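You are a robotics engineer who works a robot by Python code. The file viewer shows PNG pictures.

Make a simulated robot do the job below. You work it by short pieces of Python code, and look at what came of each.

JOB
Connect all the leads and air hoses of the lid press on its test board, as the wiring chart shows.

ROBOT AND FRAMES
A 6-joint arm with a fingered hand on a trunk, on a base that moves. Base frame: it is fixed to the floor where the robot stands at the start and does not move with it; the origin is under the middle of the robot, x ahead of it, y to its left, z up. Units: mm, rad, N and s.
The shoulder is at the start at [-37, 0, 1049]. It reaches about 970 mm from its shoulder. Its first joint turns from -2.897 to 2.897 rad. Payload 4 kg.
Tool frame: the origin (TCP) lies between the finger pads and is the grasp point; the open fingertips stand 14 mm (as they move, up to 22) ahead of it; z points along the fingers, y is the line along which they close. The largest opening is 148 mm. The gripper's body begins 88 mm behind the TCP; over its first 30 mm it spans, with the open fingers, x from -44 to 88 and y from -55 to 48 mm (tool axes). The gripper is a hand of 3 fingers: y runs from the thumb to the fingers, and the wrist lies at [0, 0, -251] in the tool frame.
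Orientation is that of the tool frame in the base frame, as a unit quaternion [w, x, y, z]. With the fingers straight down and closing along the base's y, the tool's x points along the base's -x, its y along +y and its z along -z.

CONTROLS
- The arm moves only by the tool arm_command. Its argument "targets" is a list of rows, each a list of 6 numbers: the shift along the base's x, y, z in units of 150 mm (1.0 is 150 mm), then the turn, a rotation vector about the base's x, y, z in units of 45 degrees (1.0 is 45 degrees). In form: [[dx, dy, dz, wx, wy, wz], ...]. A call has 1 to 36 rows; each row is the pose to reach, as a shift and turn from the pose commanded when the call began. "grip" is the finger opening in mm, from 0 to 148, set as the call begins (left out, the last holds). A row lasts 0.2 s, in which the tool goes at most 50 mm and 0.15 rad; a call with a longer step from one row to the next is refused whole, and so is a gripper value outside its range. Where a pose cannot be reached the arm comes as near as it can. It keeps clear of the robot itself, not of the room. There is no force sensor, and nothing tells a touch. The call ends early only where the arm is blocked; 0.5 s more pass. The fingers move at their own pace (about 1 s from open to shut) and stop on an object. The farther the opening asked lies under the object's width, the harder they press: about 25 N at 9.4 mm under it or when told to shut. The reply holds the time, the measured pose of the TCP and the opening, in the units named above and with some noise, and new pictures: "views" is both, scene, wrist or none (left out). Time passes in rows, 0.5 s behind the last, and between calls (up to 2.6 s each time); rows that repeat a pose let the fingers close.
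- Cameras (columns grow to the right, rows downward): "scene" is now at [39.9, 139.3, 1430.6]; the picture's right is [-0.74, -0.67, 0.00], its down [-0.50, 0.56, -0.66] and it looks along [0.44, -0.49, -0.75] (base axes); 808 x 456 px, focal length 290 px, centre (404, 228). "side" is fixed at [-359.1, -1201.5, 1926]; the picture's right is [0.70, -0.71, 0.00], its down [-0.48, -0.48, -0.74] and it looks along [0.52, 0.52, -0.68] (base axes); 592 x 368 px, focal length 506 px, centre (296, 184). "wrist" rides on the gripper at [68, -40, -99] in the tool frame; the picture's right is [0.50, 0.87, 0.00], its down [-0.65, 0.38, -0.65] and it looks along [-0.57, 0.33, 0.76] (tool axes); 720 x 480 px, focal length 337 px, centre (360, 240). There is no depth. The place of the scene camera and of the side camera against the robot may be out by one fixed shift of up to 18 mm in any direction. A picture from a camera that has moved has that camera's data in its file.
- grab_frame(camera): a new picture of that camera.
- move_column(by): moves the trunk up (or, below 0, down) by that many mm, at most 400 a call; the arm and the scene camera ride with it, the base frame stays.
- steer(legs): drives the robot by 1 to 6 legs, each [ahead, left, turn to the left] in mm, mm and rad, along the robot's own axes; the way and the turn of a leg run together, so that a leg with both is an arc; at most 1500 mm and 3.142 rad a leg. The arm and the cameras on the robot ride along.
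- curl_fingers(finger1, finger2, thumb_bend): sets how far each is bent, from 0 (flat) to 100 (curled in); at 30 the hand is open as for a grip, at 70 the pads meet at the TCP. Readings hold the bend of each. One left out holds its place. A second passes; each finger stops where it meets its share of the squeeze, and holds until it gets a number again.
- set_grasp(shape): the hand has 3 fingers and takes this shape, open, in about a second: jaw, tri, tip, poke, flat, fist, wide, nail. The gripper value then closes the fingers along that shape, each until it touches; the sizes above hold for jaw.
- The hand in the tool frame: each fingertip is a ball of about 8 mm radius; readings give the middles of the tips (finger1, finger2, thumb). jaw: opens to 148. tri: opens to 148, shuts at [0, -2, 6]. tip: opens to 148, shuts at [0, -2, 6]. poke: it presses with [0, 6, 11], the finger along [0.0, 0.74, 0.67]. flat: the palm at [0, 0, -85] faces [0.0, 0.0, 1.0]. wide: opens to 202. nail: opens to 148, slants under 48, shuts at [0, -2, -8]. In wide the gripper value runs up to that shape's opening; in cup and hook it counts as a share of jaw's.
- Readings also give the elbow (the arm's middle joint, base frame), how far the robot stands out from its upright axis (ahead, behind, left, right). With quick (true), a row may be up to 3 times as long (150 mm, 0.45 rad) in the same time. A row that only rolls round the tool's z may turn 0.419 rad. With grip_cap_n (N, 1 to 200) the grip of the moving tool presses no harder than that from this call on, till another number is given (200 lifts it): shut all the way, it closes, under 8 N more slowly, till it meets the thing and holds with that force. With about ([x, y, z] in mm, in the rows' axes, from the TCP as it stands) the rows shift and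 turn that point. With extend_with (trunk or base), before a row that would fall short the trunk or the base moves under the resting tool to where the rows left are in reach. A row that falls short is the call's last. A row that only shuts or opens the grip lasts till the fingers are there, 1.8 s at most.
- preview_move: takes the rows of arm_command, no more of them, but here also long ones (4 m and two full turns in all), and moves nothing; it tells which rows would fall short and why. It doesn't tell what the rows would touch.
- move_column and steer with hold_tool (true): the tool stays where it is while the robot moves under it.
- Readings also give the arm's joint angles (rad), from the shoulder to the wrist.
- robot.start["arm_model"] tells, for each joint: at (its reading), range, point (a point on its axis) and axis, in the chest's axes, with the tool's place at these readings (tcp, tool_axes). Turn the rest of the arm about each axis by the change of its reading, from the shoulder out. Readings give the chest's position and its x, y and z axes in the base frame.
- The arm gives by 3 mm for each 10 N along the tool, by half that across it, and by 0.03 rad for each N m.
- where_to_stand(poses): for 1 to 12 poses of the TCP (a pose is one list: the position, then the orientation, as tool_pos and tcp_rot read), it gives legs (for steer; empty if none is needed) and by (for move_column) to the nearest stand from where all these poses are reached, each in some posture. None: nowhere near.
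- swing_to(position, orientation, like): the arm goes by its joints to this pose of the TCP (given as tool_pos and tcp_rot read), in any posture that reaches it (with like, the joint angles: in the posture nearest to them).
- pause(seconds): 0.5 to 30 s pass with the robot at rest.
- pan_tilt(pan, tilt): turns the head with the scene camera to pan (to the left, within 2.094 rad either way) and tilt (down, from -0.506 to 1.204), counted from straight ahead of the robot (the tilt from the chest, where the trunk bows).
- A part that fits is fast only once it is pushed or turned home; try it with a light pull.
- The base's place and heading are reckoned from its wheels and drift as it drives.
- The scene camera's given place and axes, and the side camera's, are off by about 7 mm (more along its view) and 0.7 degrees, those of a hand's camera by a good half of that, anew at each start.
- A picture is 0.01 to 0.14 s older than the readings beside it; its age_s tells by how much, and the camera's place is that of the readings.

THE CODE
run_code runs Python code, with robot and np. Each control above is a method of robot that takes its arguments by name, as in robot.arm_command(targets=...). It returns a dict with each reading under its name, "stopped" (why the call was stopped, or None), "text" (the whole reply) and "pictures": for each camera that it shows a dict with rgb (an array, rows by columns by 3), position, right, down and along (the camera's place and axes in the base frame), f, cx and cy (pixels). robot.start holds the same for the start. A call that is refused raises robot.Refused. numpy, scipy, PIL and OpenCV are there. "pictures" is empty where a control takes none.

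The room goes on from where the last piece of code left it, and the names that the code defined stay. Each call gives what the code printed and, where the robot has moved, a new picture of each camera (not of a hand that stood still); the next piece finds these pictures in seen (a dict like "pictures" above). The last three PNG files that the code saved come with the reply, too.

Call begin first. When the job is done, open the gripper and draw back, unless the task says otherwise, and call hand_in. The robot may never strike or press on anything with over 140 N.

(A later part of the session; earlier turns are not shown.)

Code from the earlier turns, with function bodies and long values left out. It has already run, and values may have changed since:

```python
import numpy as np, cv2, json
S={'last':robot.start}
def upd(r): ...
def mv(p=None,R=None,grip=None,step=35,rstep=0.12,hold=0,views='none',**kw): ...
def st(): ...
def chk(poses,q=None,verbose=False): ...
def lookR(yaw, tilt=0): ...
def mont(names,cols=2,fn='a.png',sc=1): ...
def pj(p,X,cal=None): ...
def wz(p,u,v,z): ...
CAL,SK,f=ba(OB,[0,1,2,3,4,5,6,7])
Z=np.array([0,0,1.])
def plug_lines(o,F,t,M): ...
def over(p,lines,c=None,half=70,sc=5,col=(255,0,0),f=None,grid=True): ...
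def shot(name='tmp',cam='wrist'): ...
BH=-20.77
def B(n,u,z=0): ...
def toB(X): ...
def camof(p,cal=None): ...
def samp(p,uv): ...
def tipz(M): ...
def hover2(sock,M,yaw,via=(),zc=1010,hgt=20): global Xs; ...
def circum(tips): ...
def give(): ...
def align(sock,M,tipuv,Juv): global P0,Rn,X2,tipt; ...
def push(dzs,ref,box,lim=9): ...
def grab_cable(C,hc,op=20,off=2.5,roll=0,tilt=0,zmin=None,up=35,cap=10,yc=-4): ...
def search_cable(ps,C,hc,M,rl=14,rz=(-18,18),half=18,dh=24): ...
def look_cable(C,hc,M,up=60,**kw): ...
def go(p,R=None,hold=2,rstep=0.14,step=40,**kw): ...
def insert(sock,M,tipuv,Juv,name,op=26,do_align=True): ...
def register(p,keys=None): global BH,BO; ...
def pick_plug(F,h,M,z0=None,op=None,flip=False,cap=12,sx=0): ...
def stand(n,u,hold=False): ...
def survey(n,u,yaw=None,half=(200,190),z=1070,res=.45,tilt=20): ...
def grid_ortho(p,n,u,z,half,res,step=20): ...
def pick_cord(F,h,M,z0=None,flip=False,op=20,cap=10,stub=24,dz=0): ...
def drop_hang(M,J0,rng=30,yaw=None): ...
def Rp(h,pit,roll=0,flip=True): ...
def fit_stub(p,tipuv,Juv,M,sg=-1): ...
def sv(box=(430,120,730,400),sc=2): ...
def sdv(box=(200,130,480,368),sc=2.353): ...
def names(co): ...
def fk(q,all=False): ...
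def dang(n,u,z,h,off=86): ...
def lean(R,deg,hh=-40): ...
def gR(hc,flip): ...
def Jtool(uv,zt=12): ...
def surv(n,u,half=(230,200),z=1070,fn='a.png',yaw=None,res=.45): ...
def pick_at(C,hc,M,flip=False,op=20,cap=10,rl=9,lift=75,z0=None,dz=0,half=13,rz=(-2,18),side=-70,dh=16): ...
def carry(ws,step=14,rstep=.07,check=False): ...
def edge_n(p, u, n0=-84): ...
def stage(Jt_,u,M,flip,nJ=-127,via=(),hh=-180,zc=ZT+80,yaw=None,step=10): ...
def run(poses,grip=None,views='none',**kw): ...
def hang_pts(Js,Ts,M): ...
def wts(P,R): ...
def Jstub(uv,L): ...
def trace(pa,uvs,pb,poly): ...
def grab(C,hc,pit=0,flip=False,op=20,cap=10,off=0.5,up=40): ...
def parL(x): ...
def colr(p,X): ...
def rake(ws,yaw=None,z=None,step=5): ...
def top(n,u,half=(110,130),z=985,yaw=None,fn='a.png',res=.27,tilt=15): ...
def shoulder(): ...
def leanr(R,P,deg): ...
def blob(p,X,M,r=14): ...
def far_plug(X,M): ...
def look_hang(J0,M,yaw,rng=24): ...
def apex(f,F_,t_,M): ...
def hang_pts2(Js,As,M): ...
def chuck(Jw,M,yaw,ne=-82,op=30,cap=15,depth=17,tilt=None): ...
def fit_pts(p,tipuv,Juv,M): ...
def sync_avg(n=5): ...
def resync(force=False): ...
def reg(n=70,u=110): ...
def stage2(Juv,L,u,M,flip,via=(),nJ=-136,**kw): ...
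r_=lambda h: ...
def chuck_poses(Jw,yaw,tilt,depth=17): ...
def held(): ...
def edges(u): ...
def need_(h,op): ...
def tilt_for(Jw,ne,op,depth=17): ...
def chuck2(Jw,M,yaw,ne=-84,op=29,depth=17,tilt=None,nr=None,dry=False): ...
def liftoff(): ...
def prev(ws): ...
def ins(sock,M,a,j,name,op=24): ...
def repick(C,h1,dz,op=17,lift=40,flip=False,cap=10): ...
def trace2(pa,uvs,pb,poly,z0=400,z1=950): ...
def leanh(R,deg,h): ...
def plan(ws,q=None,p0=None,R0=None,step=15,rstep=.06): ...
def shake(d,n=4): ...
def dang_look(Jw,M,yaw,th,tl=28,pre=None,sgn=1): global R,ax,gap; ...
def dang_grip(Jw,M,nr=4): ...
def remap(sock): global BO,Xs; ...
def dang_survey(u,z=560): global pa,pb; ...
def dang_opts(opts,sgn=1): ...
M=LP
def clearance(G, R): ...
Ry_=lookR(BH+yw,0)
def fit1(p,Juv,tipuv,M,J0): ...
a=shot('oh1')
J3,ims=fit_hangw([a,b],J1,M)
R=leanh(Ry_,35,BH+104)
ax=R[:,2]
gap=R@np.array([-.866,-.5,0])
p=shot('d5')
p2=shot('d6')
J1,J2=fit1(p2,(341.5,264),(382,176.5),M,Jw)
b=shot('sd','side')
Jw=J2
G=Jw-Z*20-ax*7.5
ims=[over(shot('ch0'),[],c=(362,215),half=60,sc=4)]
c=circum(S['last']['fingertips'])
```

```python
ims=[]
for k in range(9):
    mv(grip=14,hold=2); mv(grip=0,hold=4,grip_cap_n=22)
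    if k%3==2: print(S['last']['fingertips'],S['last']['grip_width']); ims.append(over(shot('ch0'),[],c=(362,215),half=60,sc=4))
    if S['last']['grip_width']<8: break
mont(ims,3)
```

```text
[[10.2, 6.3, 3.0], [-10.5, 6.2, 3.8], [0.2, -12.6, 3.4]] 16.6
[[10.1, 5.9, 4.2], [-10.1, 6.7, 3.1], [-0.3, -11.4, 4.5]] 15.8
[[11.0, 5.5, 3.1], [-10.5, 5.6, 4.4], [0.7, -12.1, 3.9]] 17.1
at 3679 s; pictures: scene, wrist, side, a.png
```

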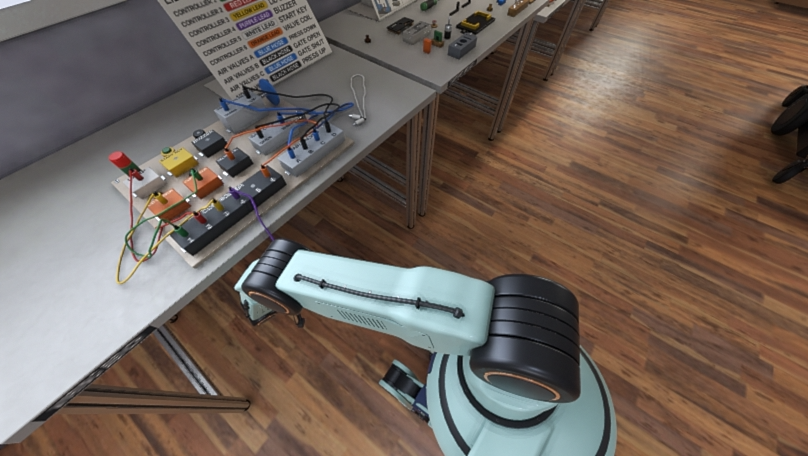

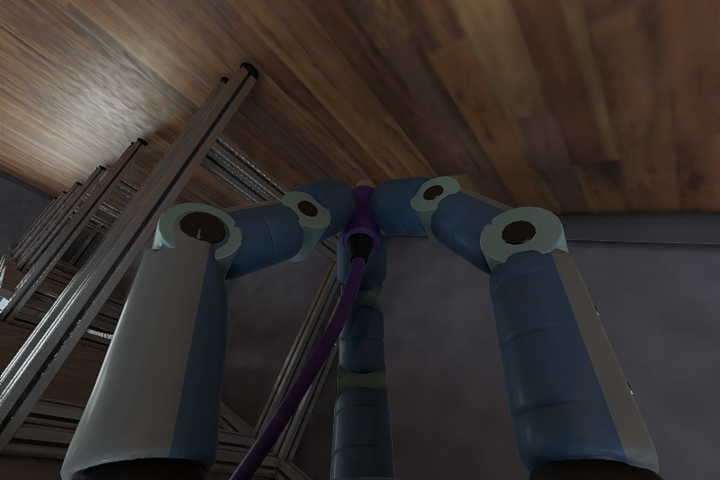

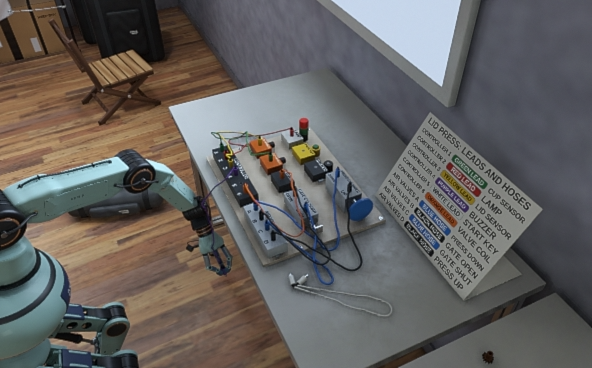

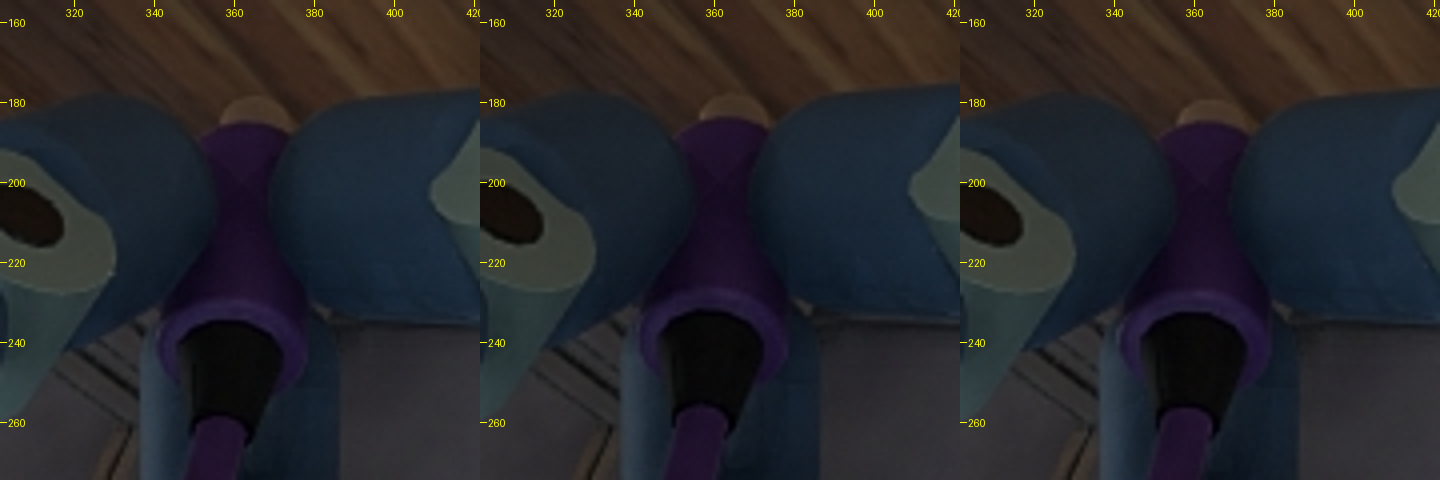

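```python
mv(grip=16,hold=2); mv(S['p']-ax*2.0,hold=2); mv(grip=0,hold=4,grip_cap_n=22)
for k in range(3): mv(grip=14,hold=2); mv(grip=0,hold=4,grip_cap_n=22)
im0=over(shot('ch0'),[],c=(362,215),half=60,sc=4); print(S['last']['fingertips'],S['last']['grip_width'])
u=129
ws=[(B(-170,u-25,520),leanh(Ry_,30,BH+100)),(B(-220,u-95,680),leanh(Ry_,18,BH+95)),(B(-215,u-115,900),Ry_),(B(-160,u-85,1150),Ry_)]
if S['last']['grip_width']>10: carry(ws,step=14)
im1=over(shot('ch0'),[],c=(362,215),half=60,sc=4); mont([im0,im1]); st()
```

```text
[[10.7, 6.0, 3.7], [-10.1, 7.0, 5.4], [0.7, -12.7, 3.9]] 14.3
tip radii [12.27 12.29 12.72]
t 3707.7 pos [ 205.3 -113.7 1150.8] err [-0.78  2.22  0.8 ] rerr [ 0.08  0.08 -0.12] g 14.0 q [-0.363, 0.126, 0.0, 1.367, -0.065, 1.482, -0.089]
at 3708 s; pictures: scene, wrist, side, a.png
```

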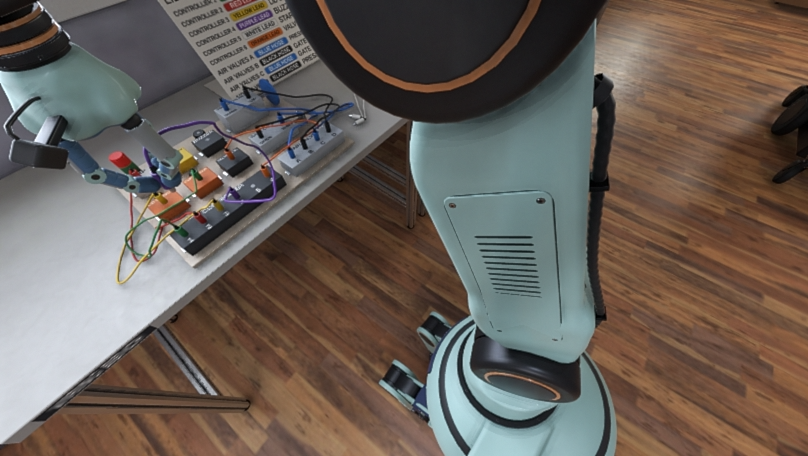

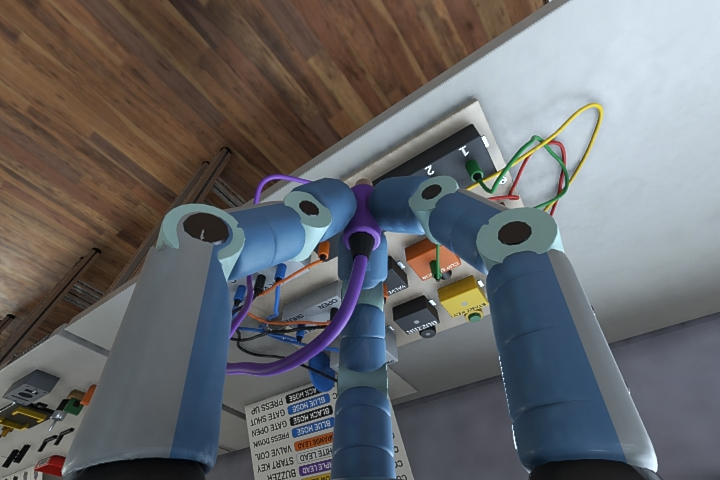

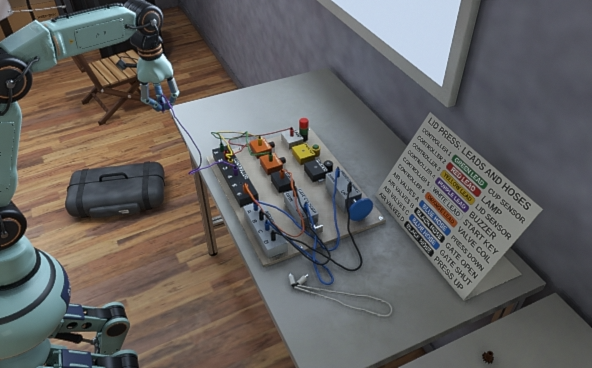

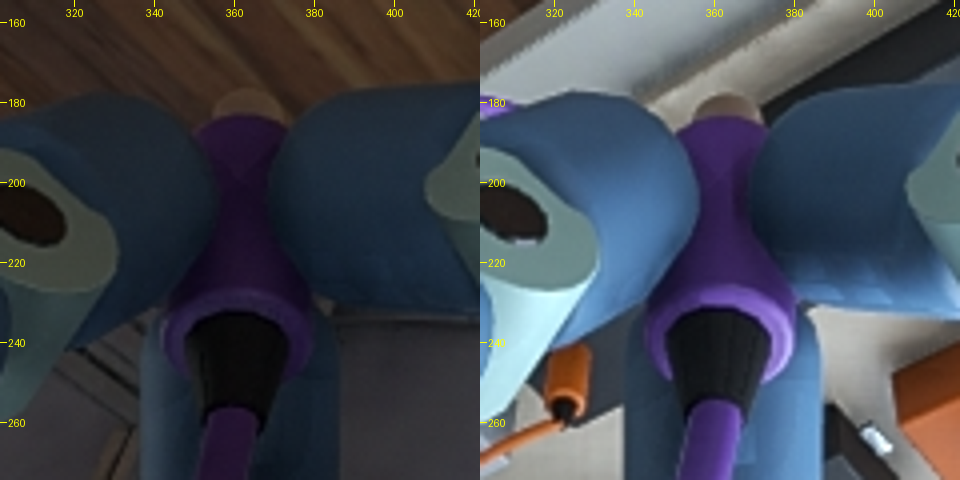

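```python
carry([(B(-110,95,1255),Ry_)],step=12)
stand(-520,170,hold=True)
carry([(B(-20,100,1270),Ry_)],step=12)
stand(-415,170,hold=True); st()
ws=[(B(120,120,1230),lookR(BH-10,0)),(B(230,130,1110),lookR(BH+10,0))]
print(chk(plan(ws)))
carry(ws,step=12)
a=shot('sc','scene'); b=shot('sd','side')
mont([over(a,[],c=(230,220),half=120,sc=3),over(b,[],c=(275,165),half=90,sc=4)],2)
```

```text
tip radii [12.27 12.29 12.72]
stand [-515.41  168.57    0.  ] -0.391
Traceback (most recent call last):
  File "code345", line 3, in <module>
    carry([(B(-20,100,1270),Ry_)],step=12)
    ~~~~~^^^^^^^^^^^^^^^^^^^^^^^^^^^^^^^^^
  File "code123", line 2, in carry
    run(path(ws,step=step,rstep=rstep,hold=3)); ok=held(); resync()
        ~~~~^^^^^^^^^^^^^^^^^^^^^^^^^^^^^^^^^
  File "code35", line 21, in path
    if c[0]<0.02 or c[1]>0.45: raise Exception('bad path %s'%(c,))
                               ^^^^^^^^^^^^^^^^^^^^^^^^^^^^^^^^^^^
Exception: bad path (np.float64(-0.021748268161446482), np.float64(0.1405394689953826), array([-0.18,  0.43,  0.  ,  0.51, -0.03,  2.03, -0.3 ]))
at 3713 s; pictures: scene, wrist, side
```

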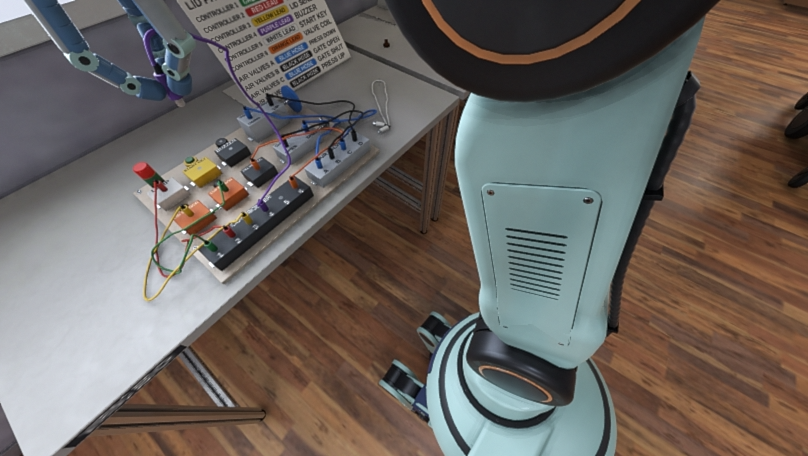

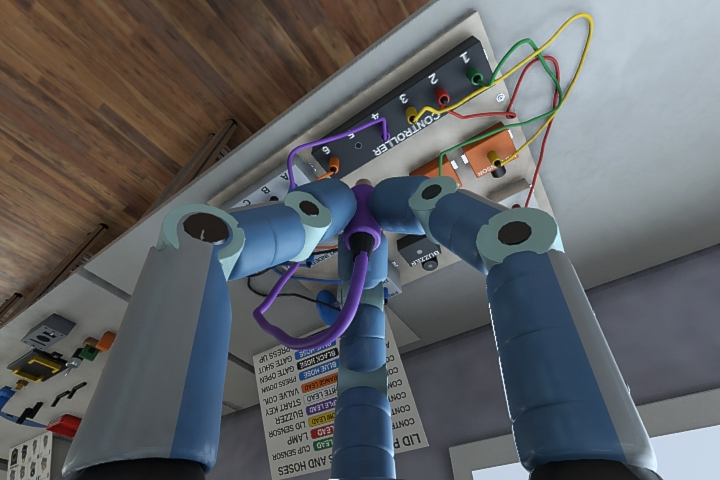

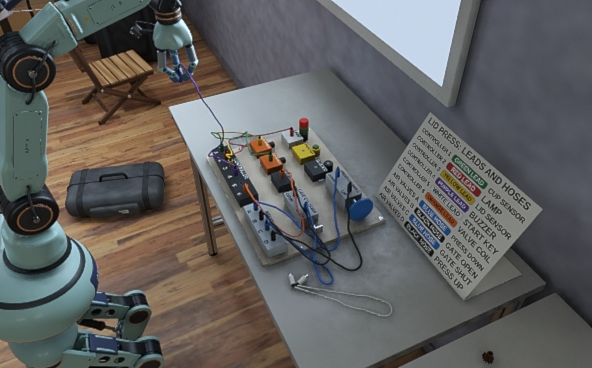

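```python
stand(-415,170); st(); print(toB(S['p']))
ws=[(B(110,100,1210),lookR(BH-10,0)),(B(215,110,1100),lookR(BH+20,0))]
print(chk(plan(ws)))
carry(ws,step=12)
a=shot('sc','scene'); b=shot('sd','side')
mont([over(a,[],c=(230,220),half=120,sc=3),over(b,[],c=(275,165),half=90,sc=4)],2)
```

```text
stand [-409.04  171.3     0.  ] -0.391
t 3714.5 pos [ 329.6 -216.6 1255.5] err [0. 0. 0.] rerr [0. 0. 0.] g 14.0 q [-0.232, 0.038, 0.0, 1.173, -0.042, 1.756, -0.234]
[  -8.33   92.89 1255.5 ]
(-9, np.float64(0.20300373385939618), array([-0.12,  0.91,  0.  ,  0.13, -0.02,  1.93, -1.31]))
Traceback (most recent call last):
  File "code346", line 4, in <module>
    carry(ws,step=12)
    ~~~~~^^^^^^^^^^^^
  File "code123", line 2, in carry
    run(path(ws,step=step,rstep=rstep,hold=3)); ok=held(); resync()
        ~~~~^^^^^^^^^^^^^^^^^^^^^^^^^^^^^^^^^
  File "code35", line 21, in path
    if c[0]<0.02 or c[1]>0.45: raise Exception('bad path %s'%(c,))
                               ^^^^^^^^^^^^^^^^^^^^^^^^^^^^^^^^^^^
Exception: bad path (-9, np.float64(0.6840560987284283), array([-0.12,  1.07,  0.  , -0.21, -0.02,  2.1 , -1.31]))
at 3715 s; pictures: scene, wrist, side
```

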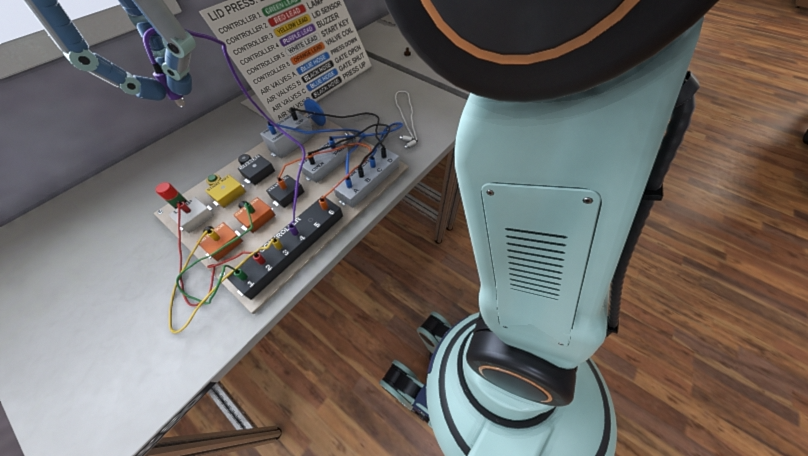

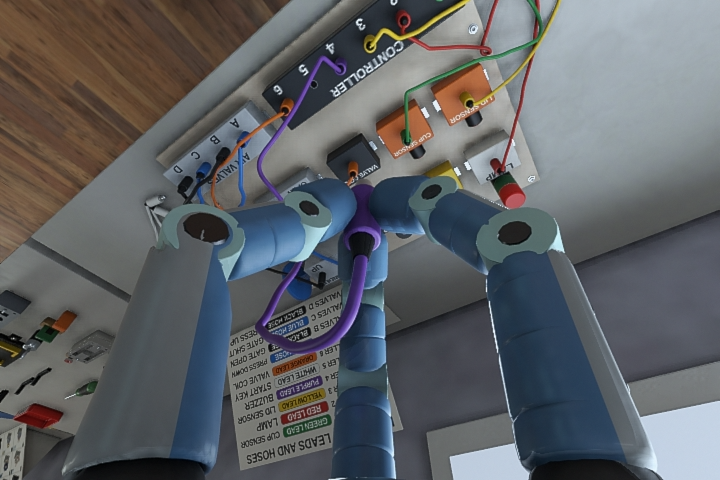

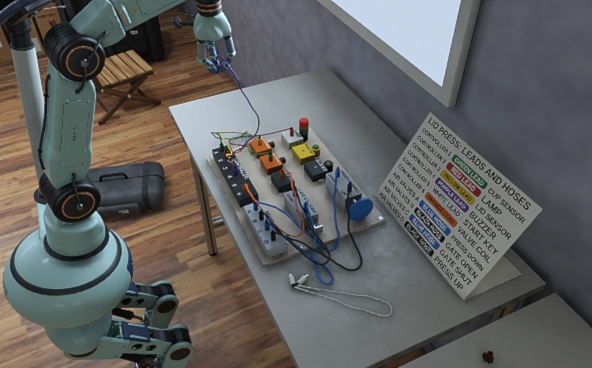

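```python
stand(-360,170); print(toB(S['p']))
ws=[(B(130,100,1200),lookR(BH-10,0)),(B(225,120,1090),lookR(BH+20,0))]
print(chk(plan(ws)))
carry(ws,step=12)
a=shot('sc','scene'); b=shot('sd','side')
mont([over(a,[],c=(270,200),half=120,sc=3),over(b,[],c=(275,165),half=90,sc=4)],2)
```

```text
stand [-365.97  167.8     0.  ] -0.389
[  42.02   91.82 1254.2 ]
(np.float64(0.26105757700233134), np.float64(0.06257456410089957), array([-0.1 ,  0.57,  0.  ,  0.79, -0.02,  1.59, -1.31]))
tip radii [12.27 10.96 10.95]
at 3723 s; pictures: scene, wrist, side, a.png
```

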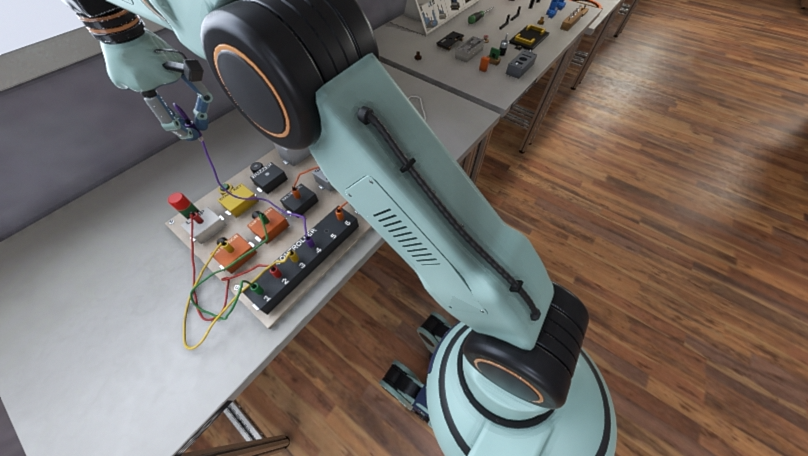

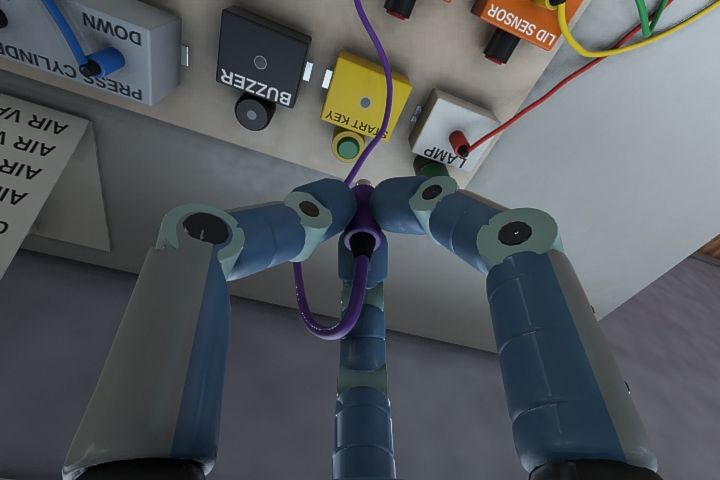

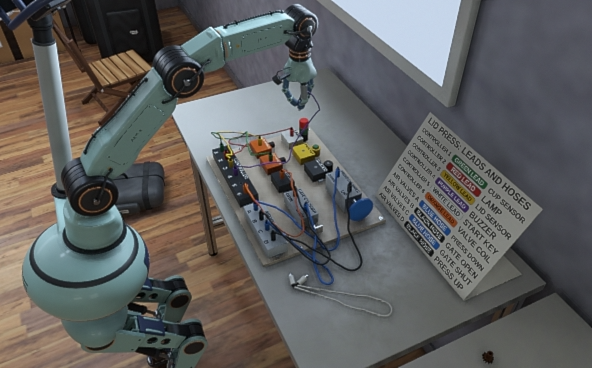

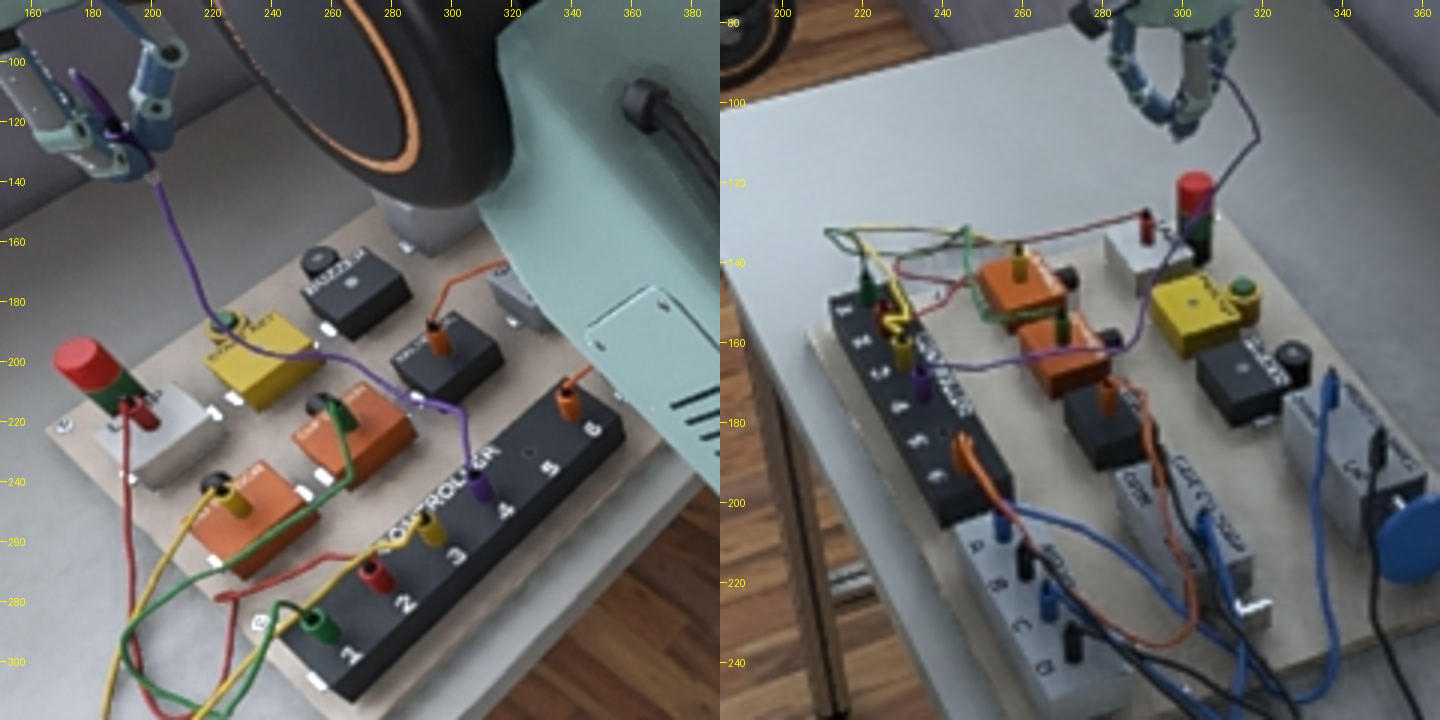

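```python
ws=[(B(262,200,1050),lookR(BH+15,0)),(B(275,215,1005),lookR(BH+15,0))]
print(chk(plan(ws)))
carry(ws,step=10)
upd(robot.pan_tilt(pan=-0.6,tilt=1.0))
a=shot('sc','scene'); b=shot('sd','side')
mont([over(a,[],c=(350,190),half=120,sc=3),over(b,[],c=(290,165),half=90,sc=4)],2)
```

```text
(np.float64(0.3762522408241882), np.float64(0.04588707223499233), array([ 0.06,  0.8 ,  0.  ,  0.61,  0.01,  1.55, -1.38]))
tip radii [12.27 10.96 12.3 ]
at 3728 s; pictures: scene, wrist, side, a.png
```

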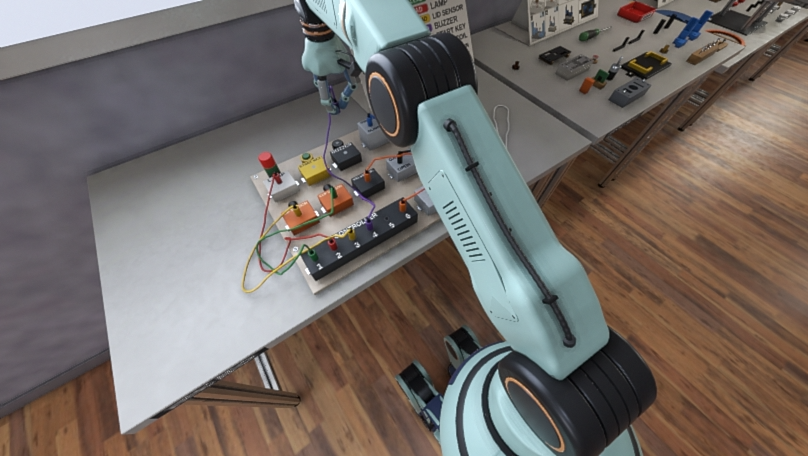

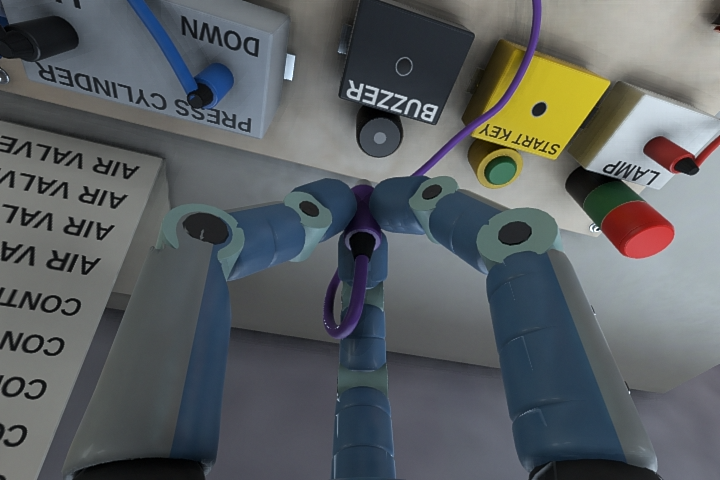

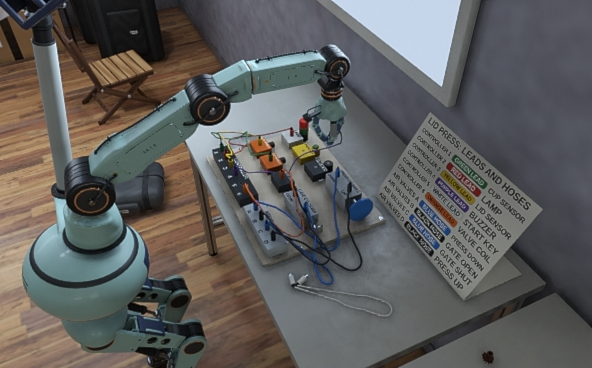

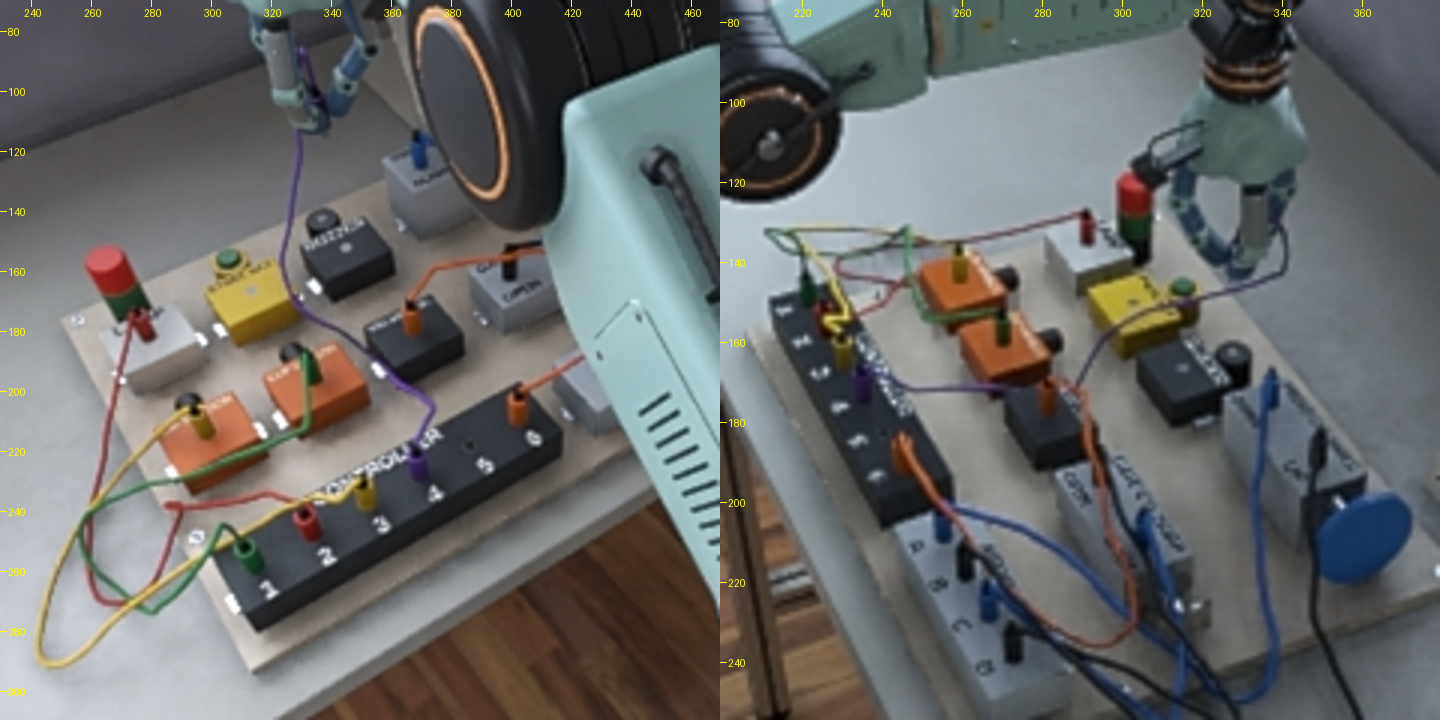

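```python
ws=[(B(270,290,1020),lookR(BH-20,0)),(B(255,290,1010),lookR(BH-55,0))]
print(chk(plan(ws)))
carry(ws,step=10)
a=shot('sc','scene'); b=shot('sd','side'); i1=over(b,[],c=(290,165),half=70,sc=5)
carry([(B(243,210,985),lookR(BH-60,0))],step=8)
a=shot('sc','scene'); b=shot('sd','side')
mont([i1,over(a,[],c=(350,180),half=70,sc=5),over(b,[],c=(290,165),half=70,sc=5)],3)
```

```text
(np.float64(0.3584827774576922), np.float64(0.054844852780585596), array([ 0.18,  0.74,  0.  ,  0.71,  0.03,  1.51, -0.28]))
tip radii [12.27 10.96 12.3 ]
tip radii [12.27 10.96 12.3 ]
at 3735 s; pictures: scene, wrist, side
```

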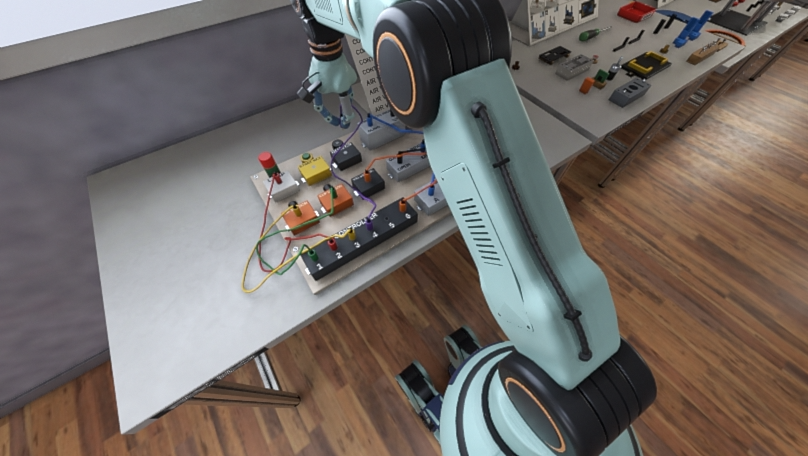

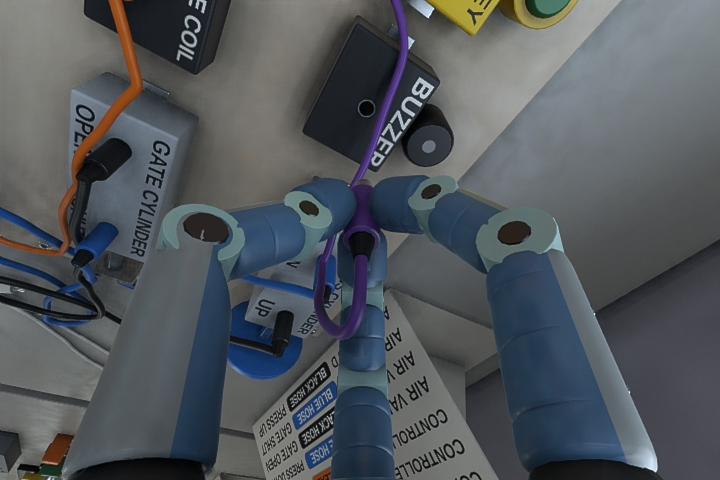

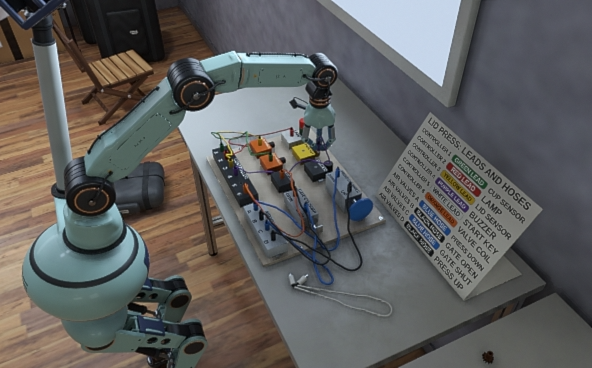

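```python
w=shot('w')
mont([over(a,[],c=(350,180),half=70,sc=6),over(b,[],c=(290,165),half=70,sc=6)],2)
```

```text
at 3735 s; pictures: a.png
```

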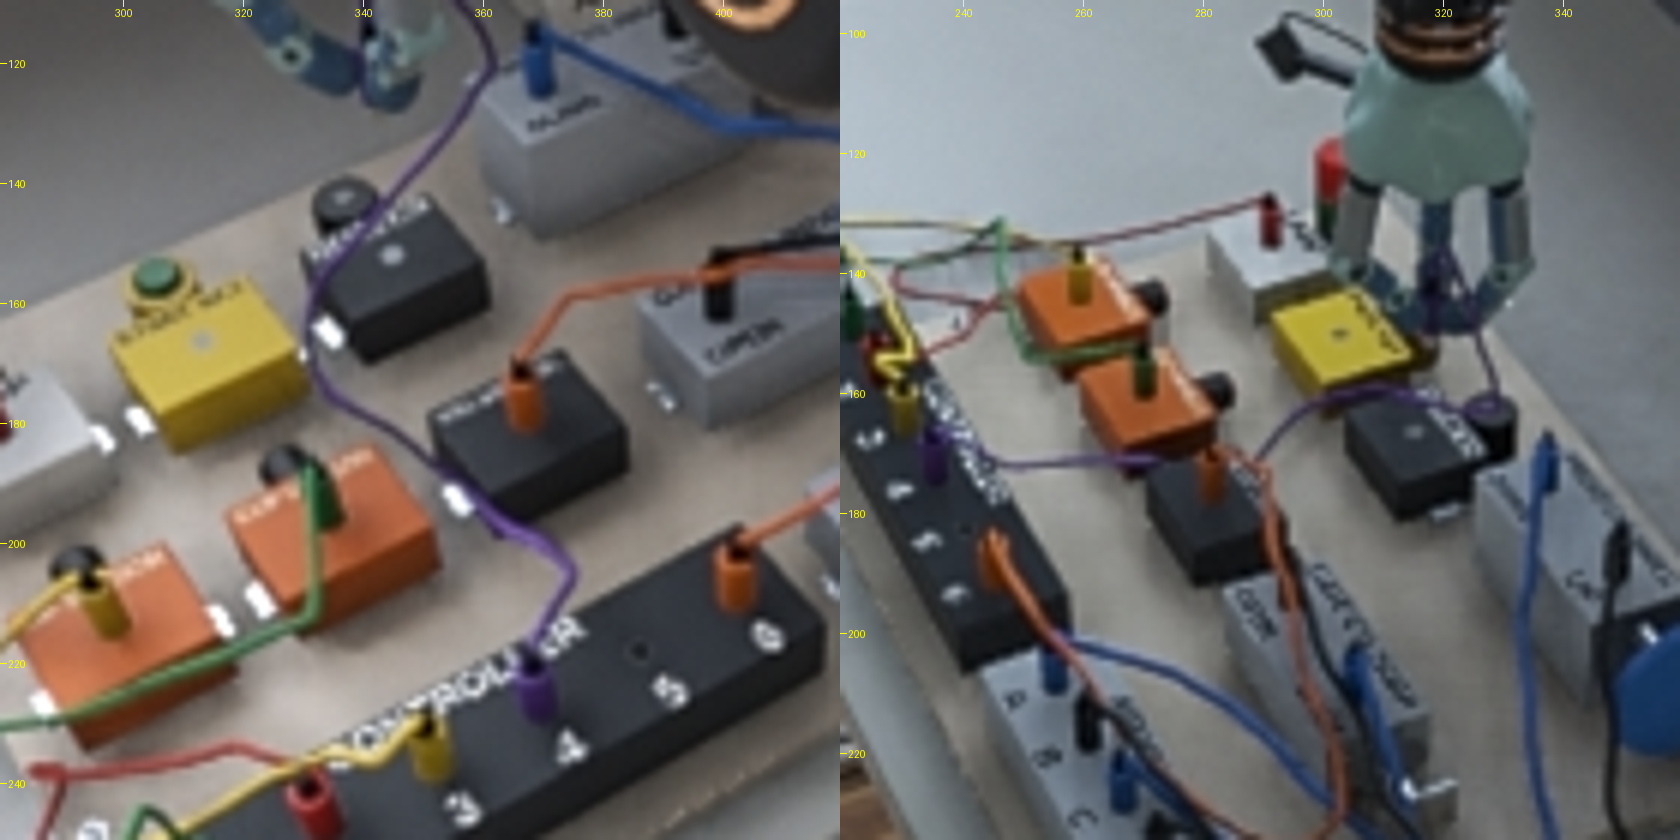

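```python
poly=np.array([(345,183),(335,176),(331,168),(332,160),(337,150),(345,141),(353,131),(361,121),(358,112)],float)
polyb=np.array([(275,171),(289,170),(294,164),(301,160.5),(309,159.3),(316,160.5),(323,162.5),(329,161),(326,150)],float)
def tr3(pw,uvs,pc,poly,z0=860,z1=1040):
    for uv in uvs:
        zs=np.arange(z0,z1,.5); Xs_=np.array([wz(pw,*uv,z) for z in zs]); q=pj(pc,Xs_)
        A_,B_=poly[:-1],poly[1:]; t=np.clip(((q[:,None]-A_)*(B_-A_)).sum(2)/((B_-A_)**2).sum(1),0,1)
        d=np.linalg.norm(q[:,None]-(A_+t[...,None]*(B_-A_)),axis=2).min(1); k=d.argmin(); print(uv,toB(Xs_[k]).round(),'%.1f'%d[k])
uvs=[(396,5),(403,30),(402,60),(390,95),(375,135),(358,175)]
tr3(w,uvs,a,poly); tr3(w,uvs,b,polyb)
print(pj(a,SK['buz']),pj(b,SK['buz']),pj(w,SK['buz']))
```

```text
(396, 5) [228. 151. 878.] 0.0
(403, 30) [237. 157. 882.] 0.0
(402, 60) [242. 168. 891.] 0.0
(390, 95) [243. 182. 907.] 0.0
(375, 135) [245. 200. 916.] 0.0
(358, 175) [246. 219. 927.] 0.0
(396, 5) [226. 150. 898.] 0.1
(403, 30) [234. 156. 901.] 0.0
(402, 60) [239. 166. 906.] 0.1
(390, 95) [241. 180. 914.] 0.0
(375, 135) [243. 197. 924.] 0.0
(358, 175) [244. 215. 934.] 0.0
[343.85 153.02] [315.98 169.34] [370.22 108.05]
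at 3735 s; pictures: none, as the robot has not moved
```

```python
carry([(B(245,205,985),lookR(BH-105,0))],step=8,rstep=.06)
a=shot('sc','scene'); b=shot('sd','side'); w=shot('w')
mont([over(a,[],c=(350,180),half=70,sc=6),over(b,[],c=(290,165),half=70,sc=6)],2)
```

```text
tip radii [12.27 10.96 12.3 ]
at 3739 s; pictures: scene, wrist, side, a.png
```

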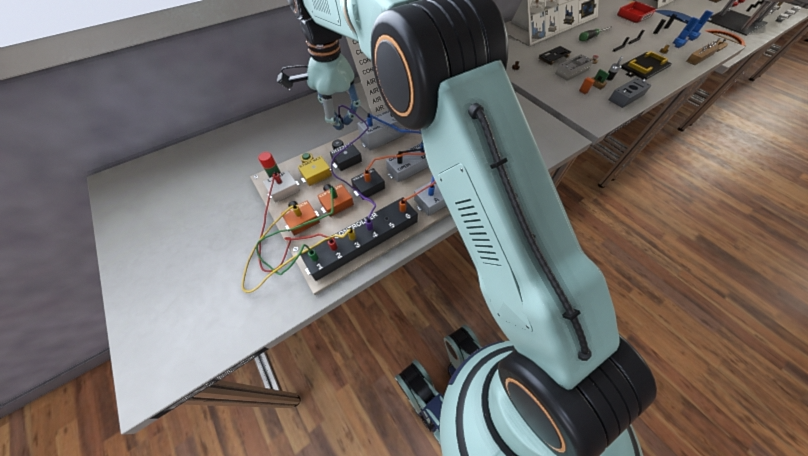

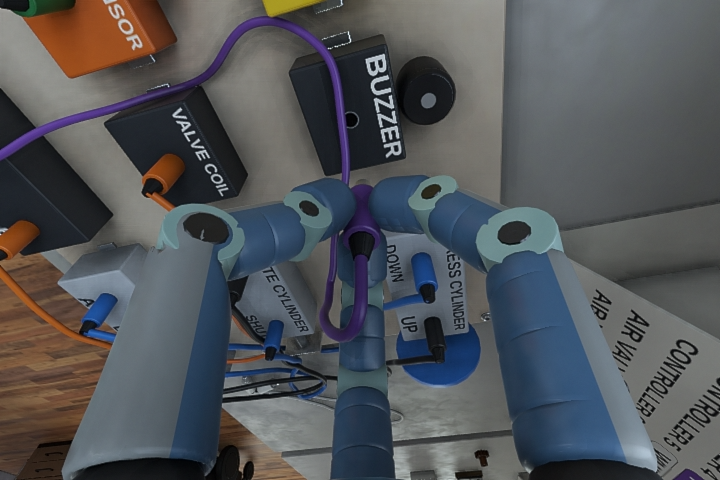

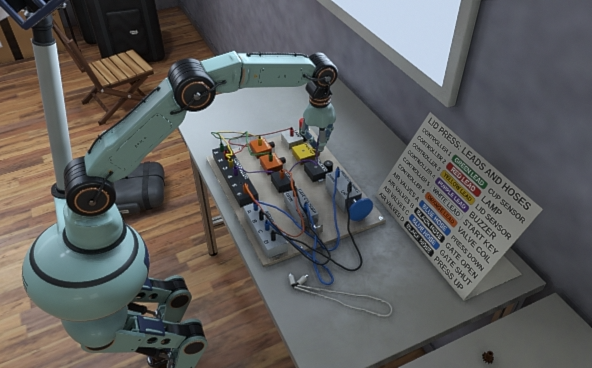

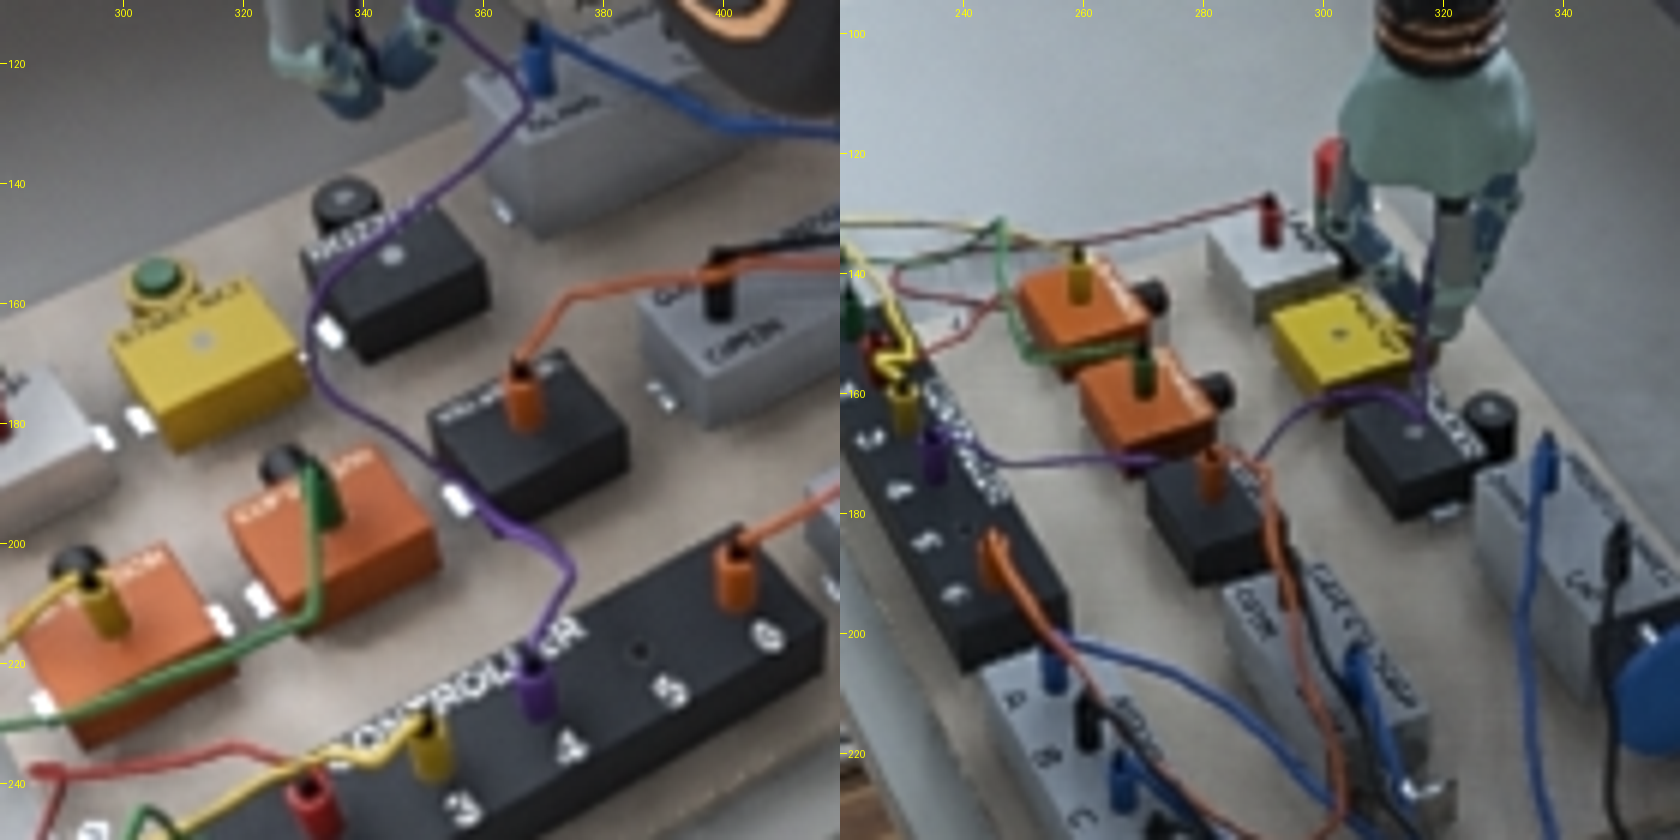

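```python
carry([(B(190,275,1000),lookR(BH-115,0)),(B(195,260,980),lookR(BH-120,0))],step=8,rstep=.06)
w0=shot('w0')
carry([(B(241,200,965),lookR(BH-120,0))],step=6,rstep=.06)
a=shot('sc','scene'); b=shot('sd','side'); w=shot('w')
mont([over(a,[],c=(350,180),half=70,sc=6),over(b,[],c=(290,165),half=70,sc=6)],2); mont([w0['rgb'],w['rgb']],2,'b.png')
```

```text
tip radii [12.27 10.96 12.3 ]
tip radii [12.27 10.96 12.3 ]
at 3746 s; pictures: scene, wrist, side, a.png, b.png
```

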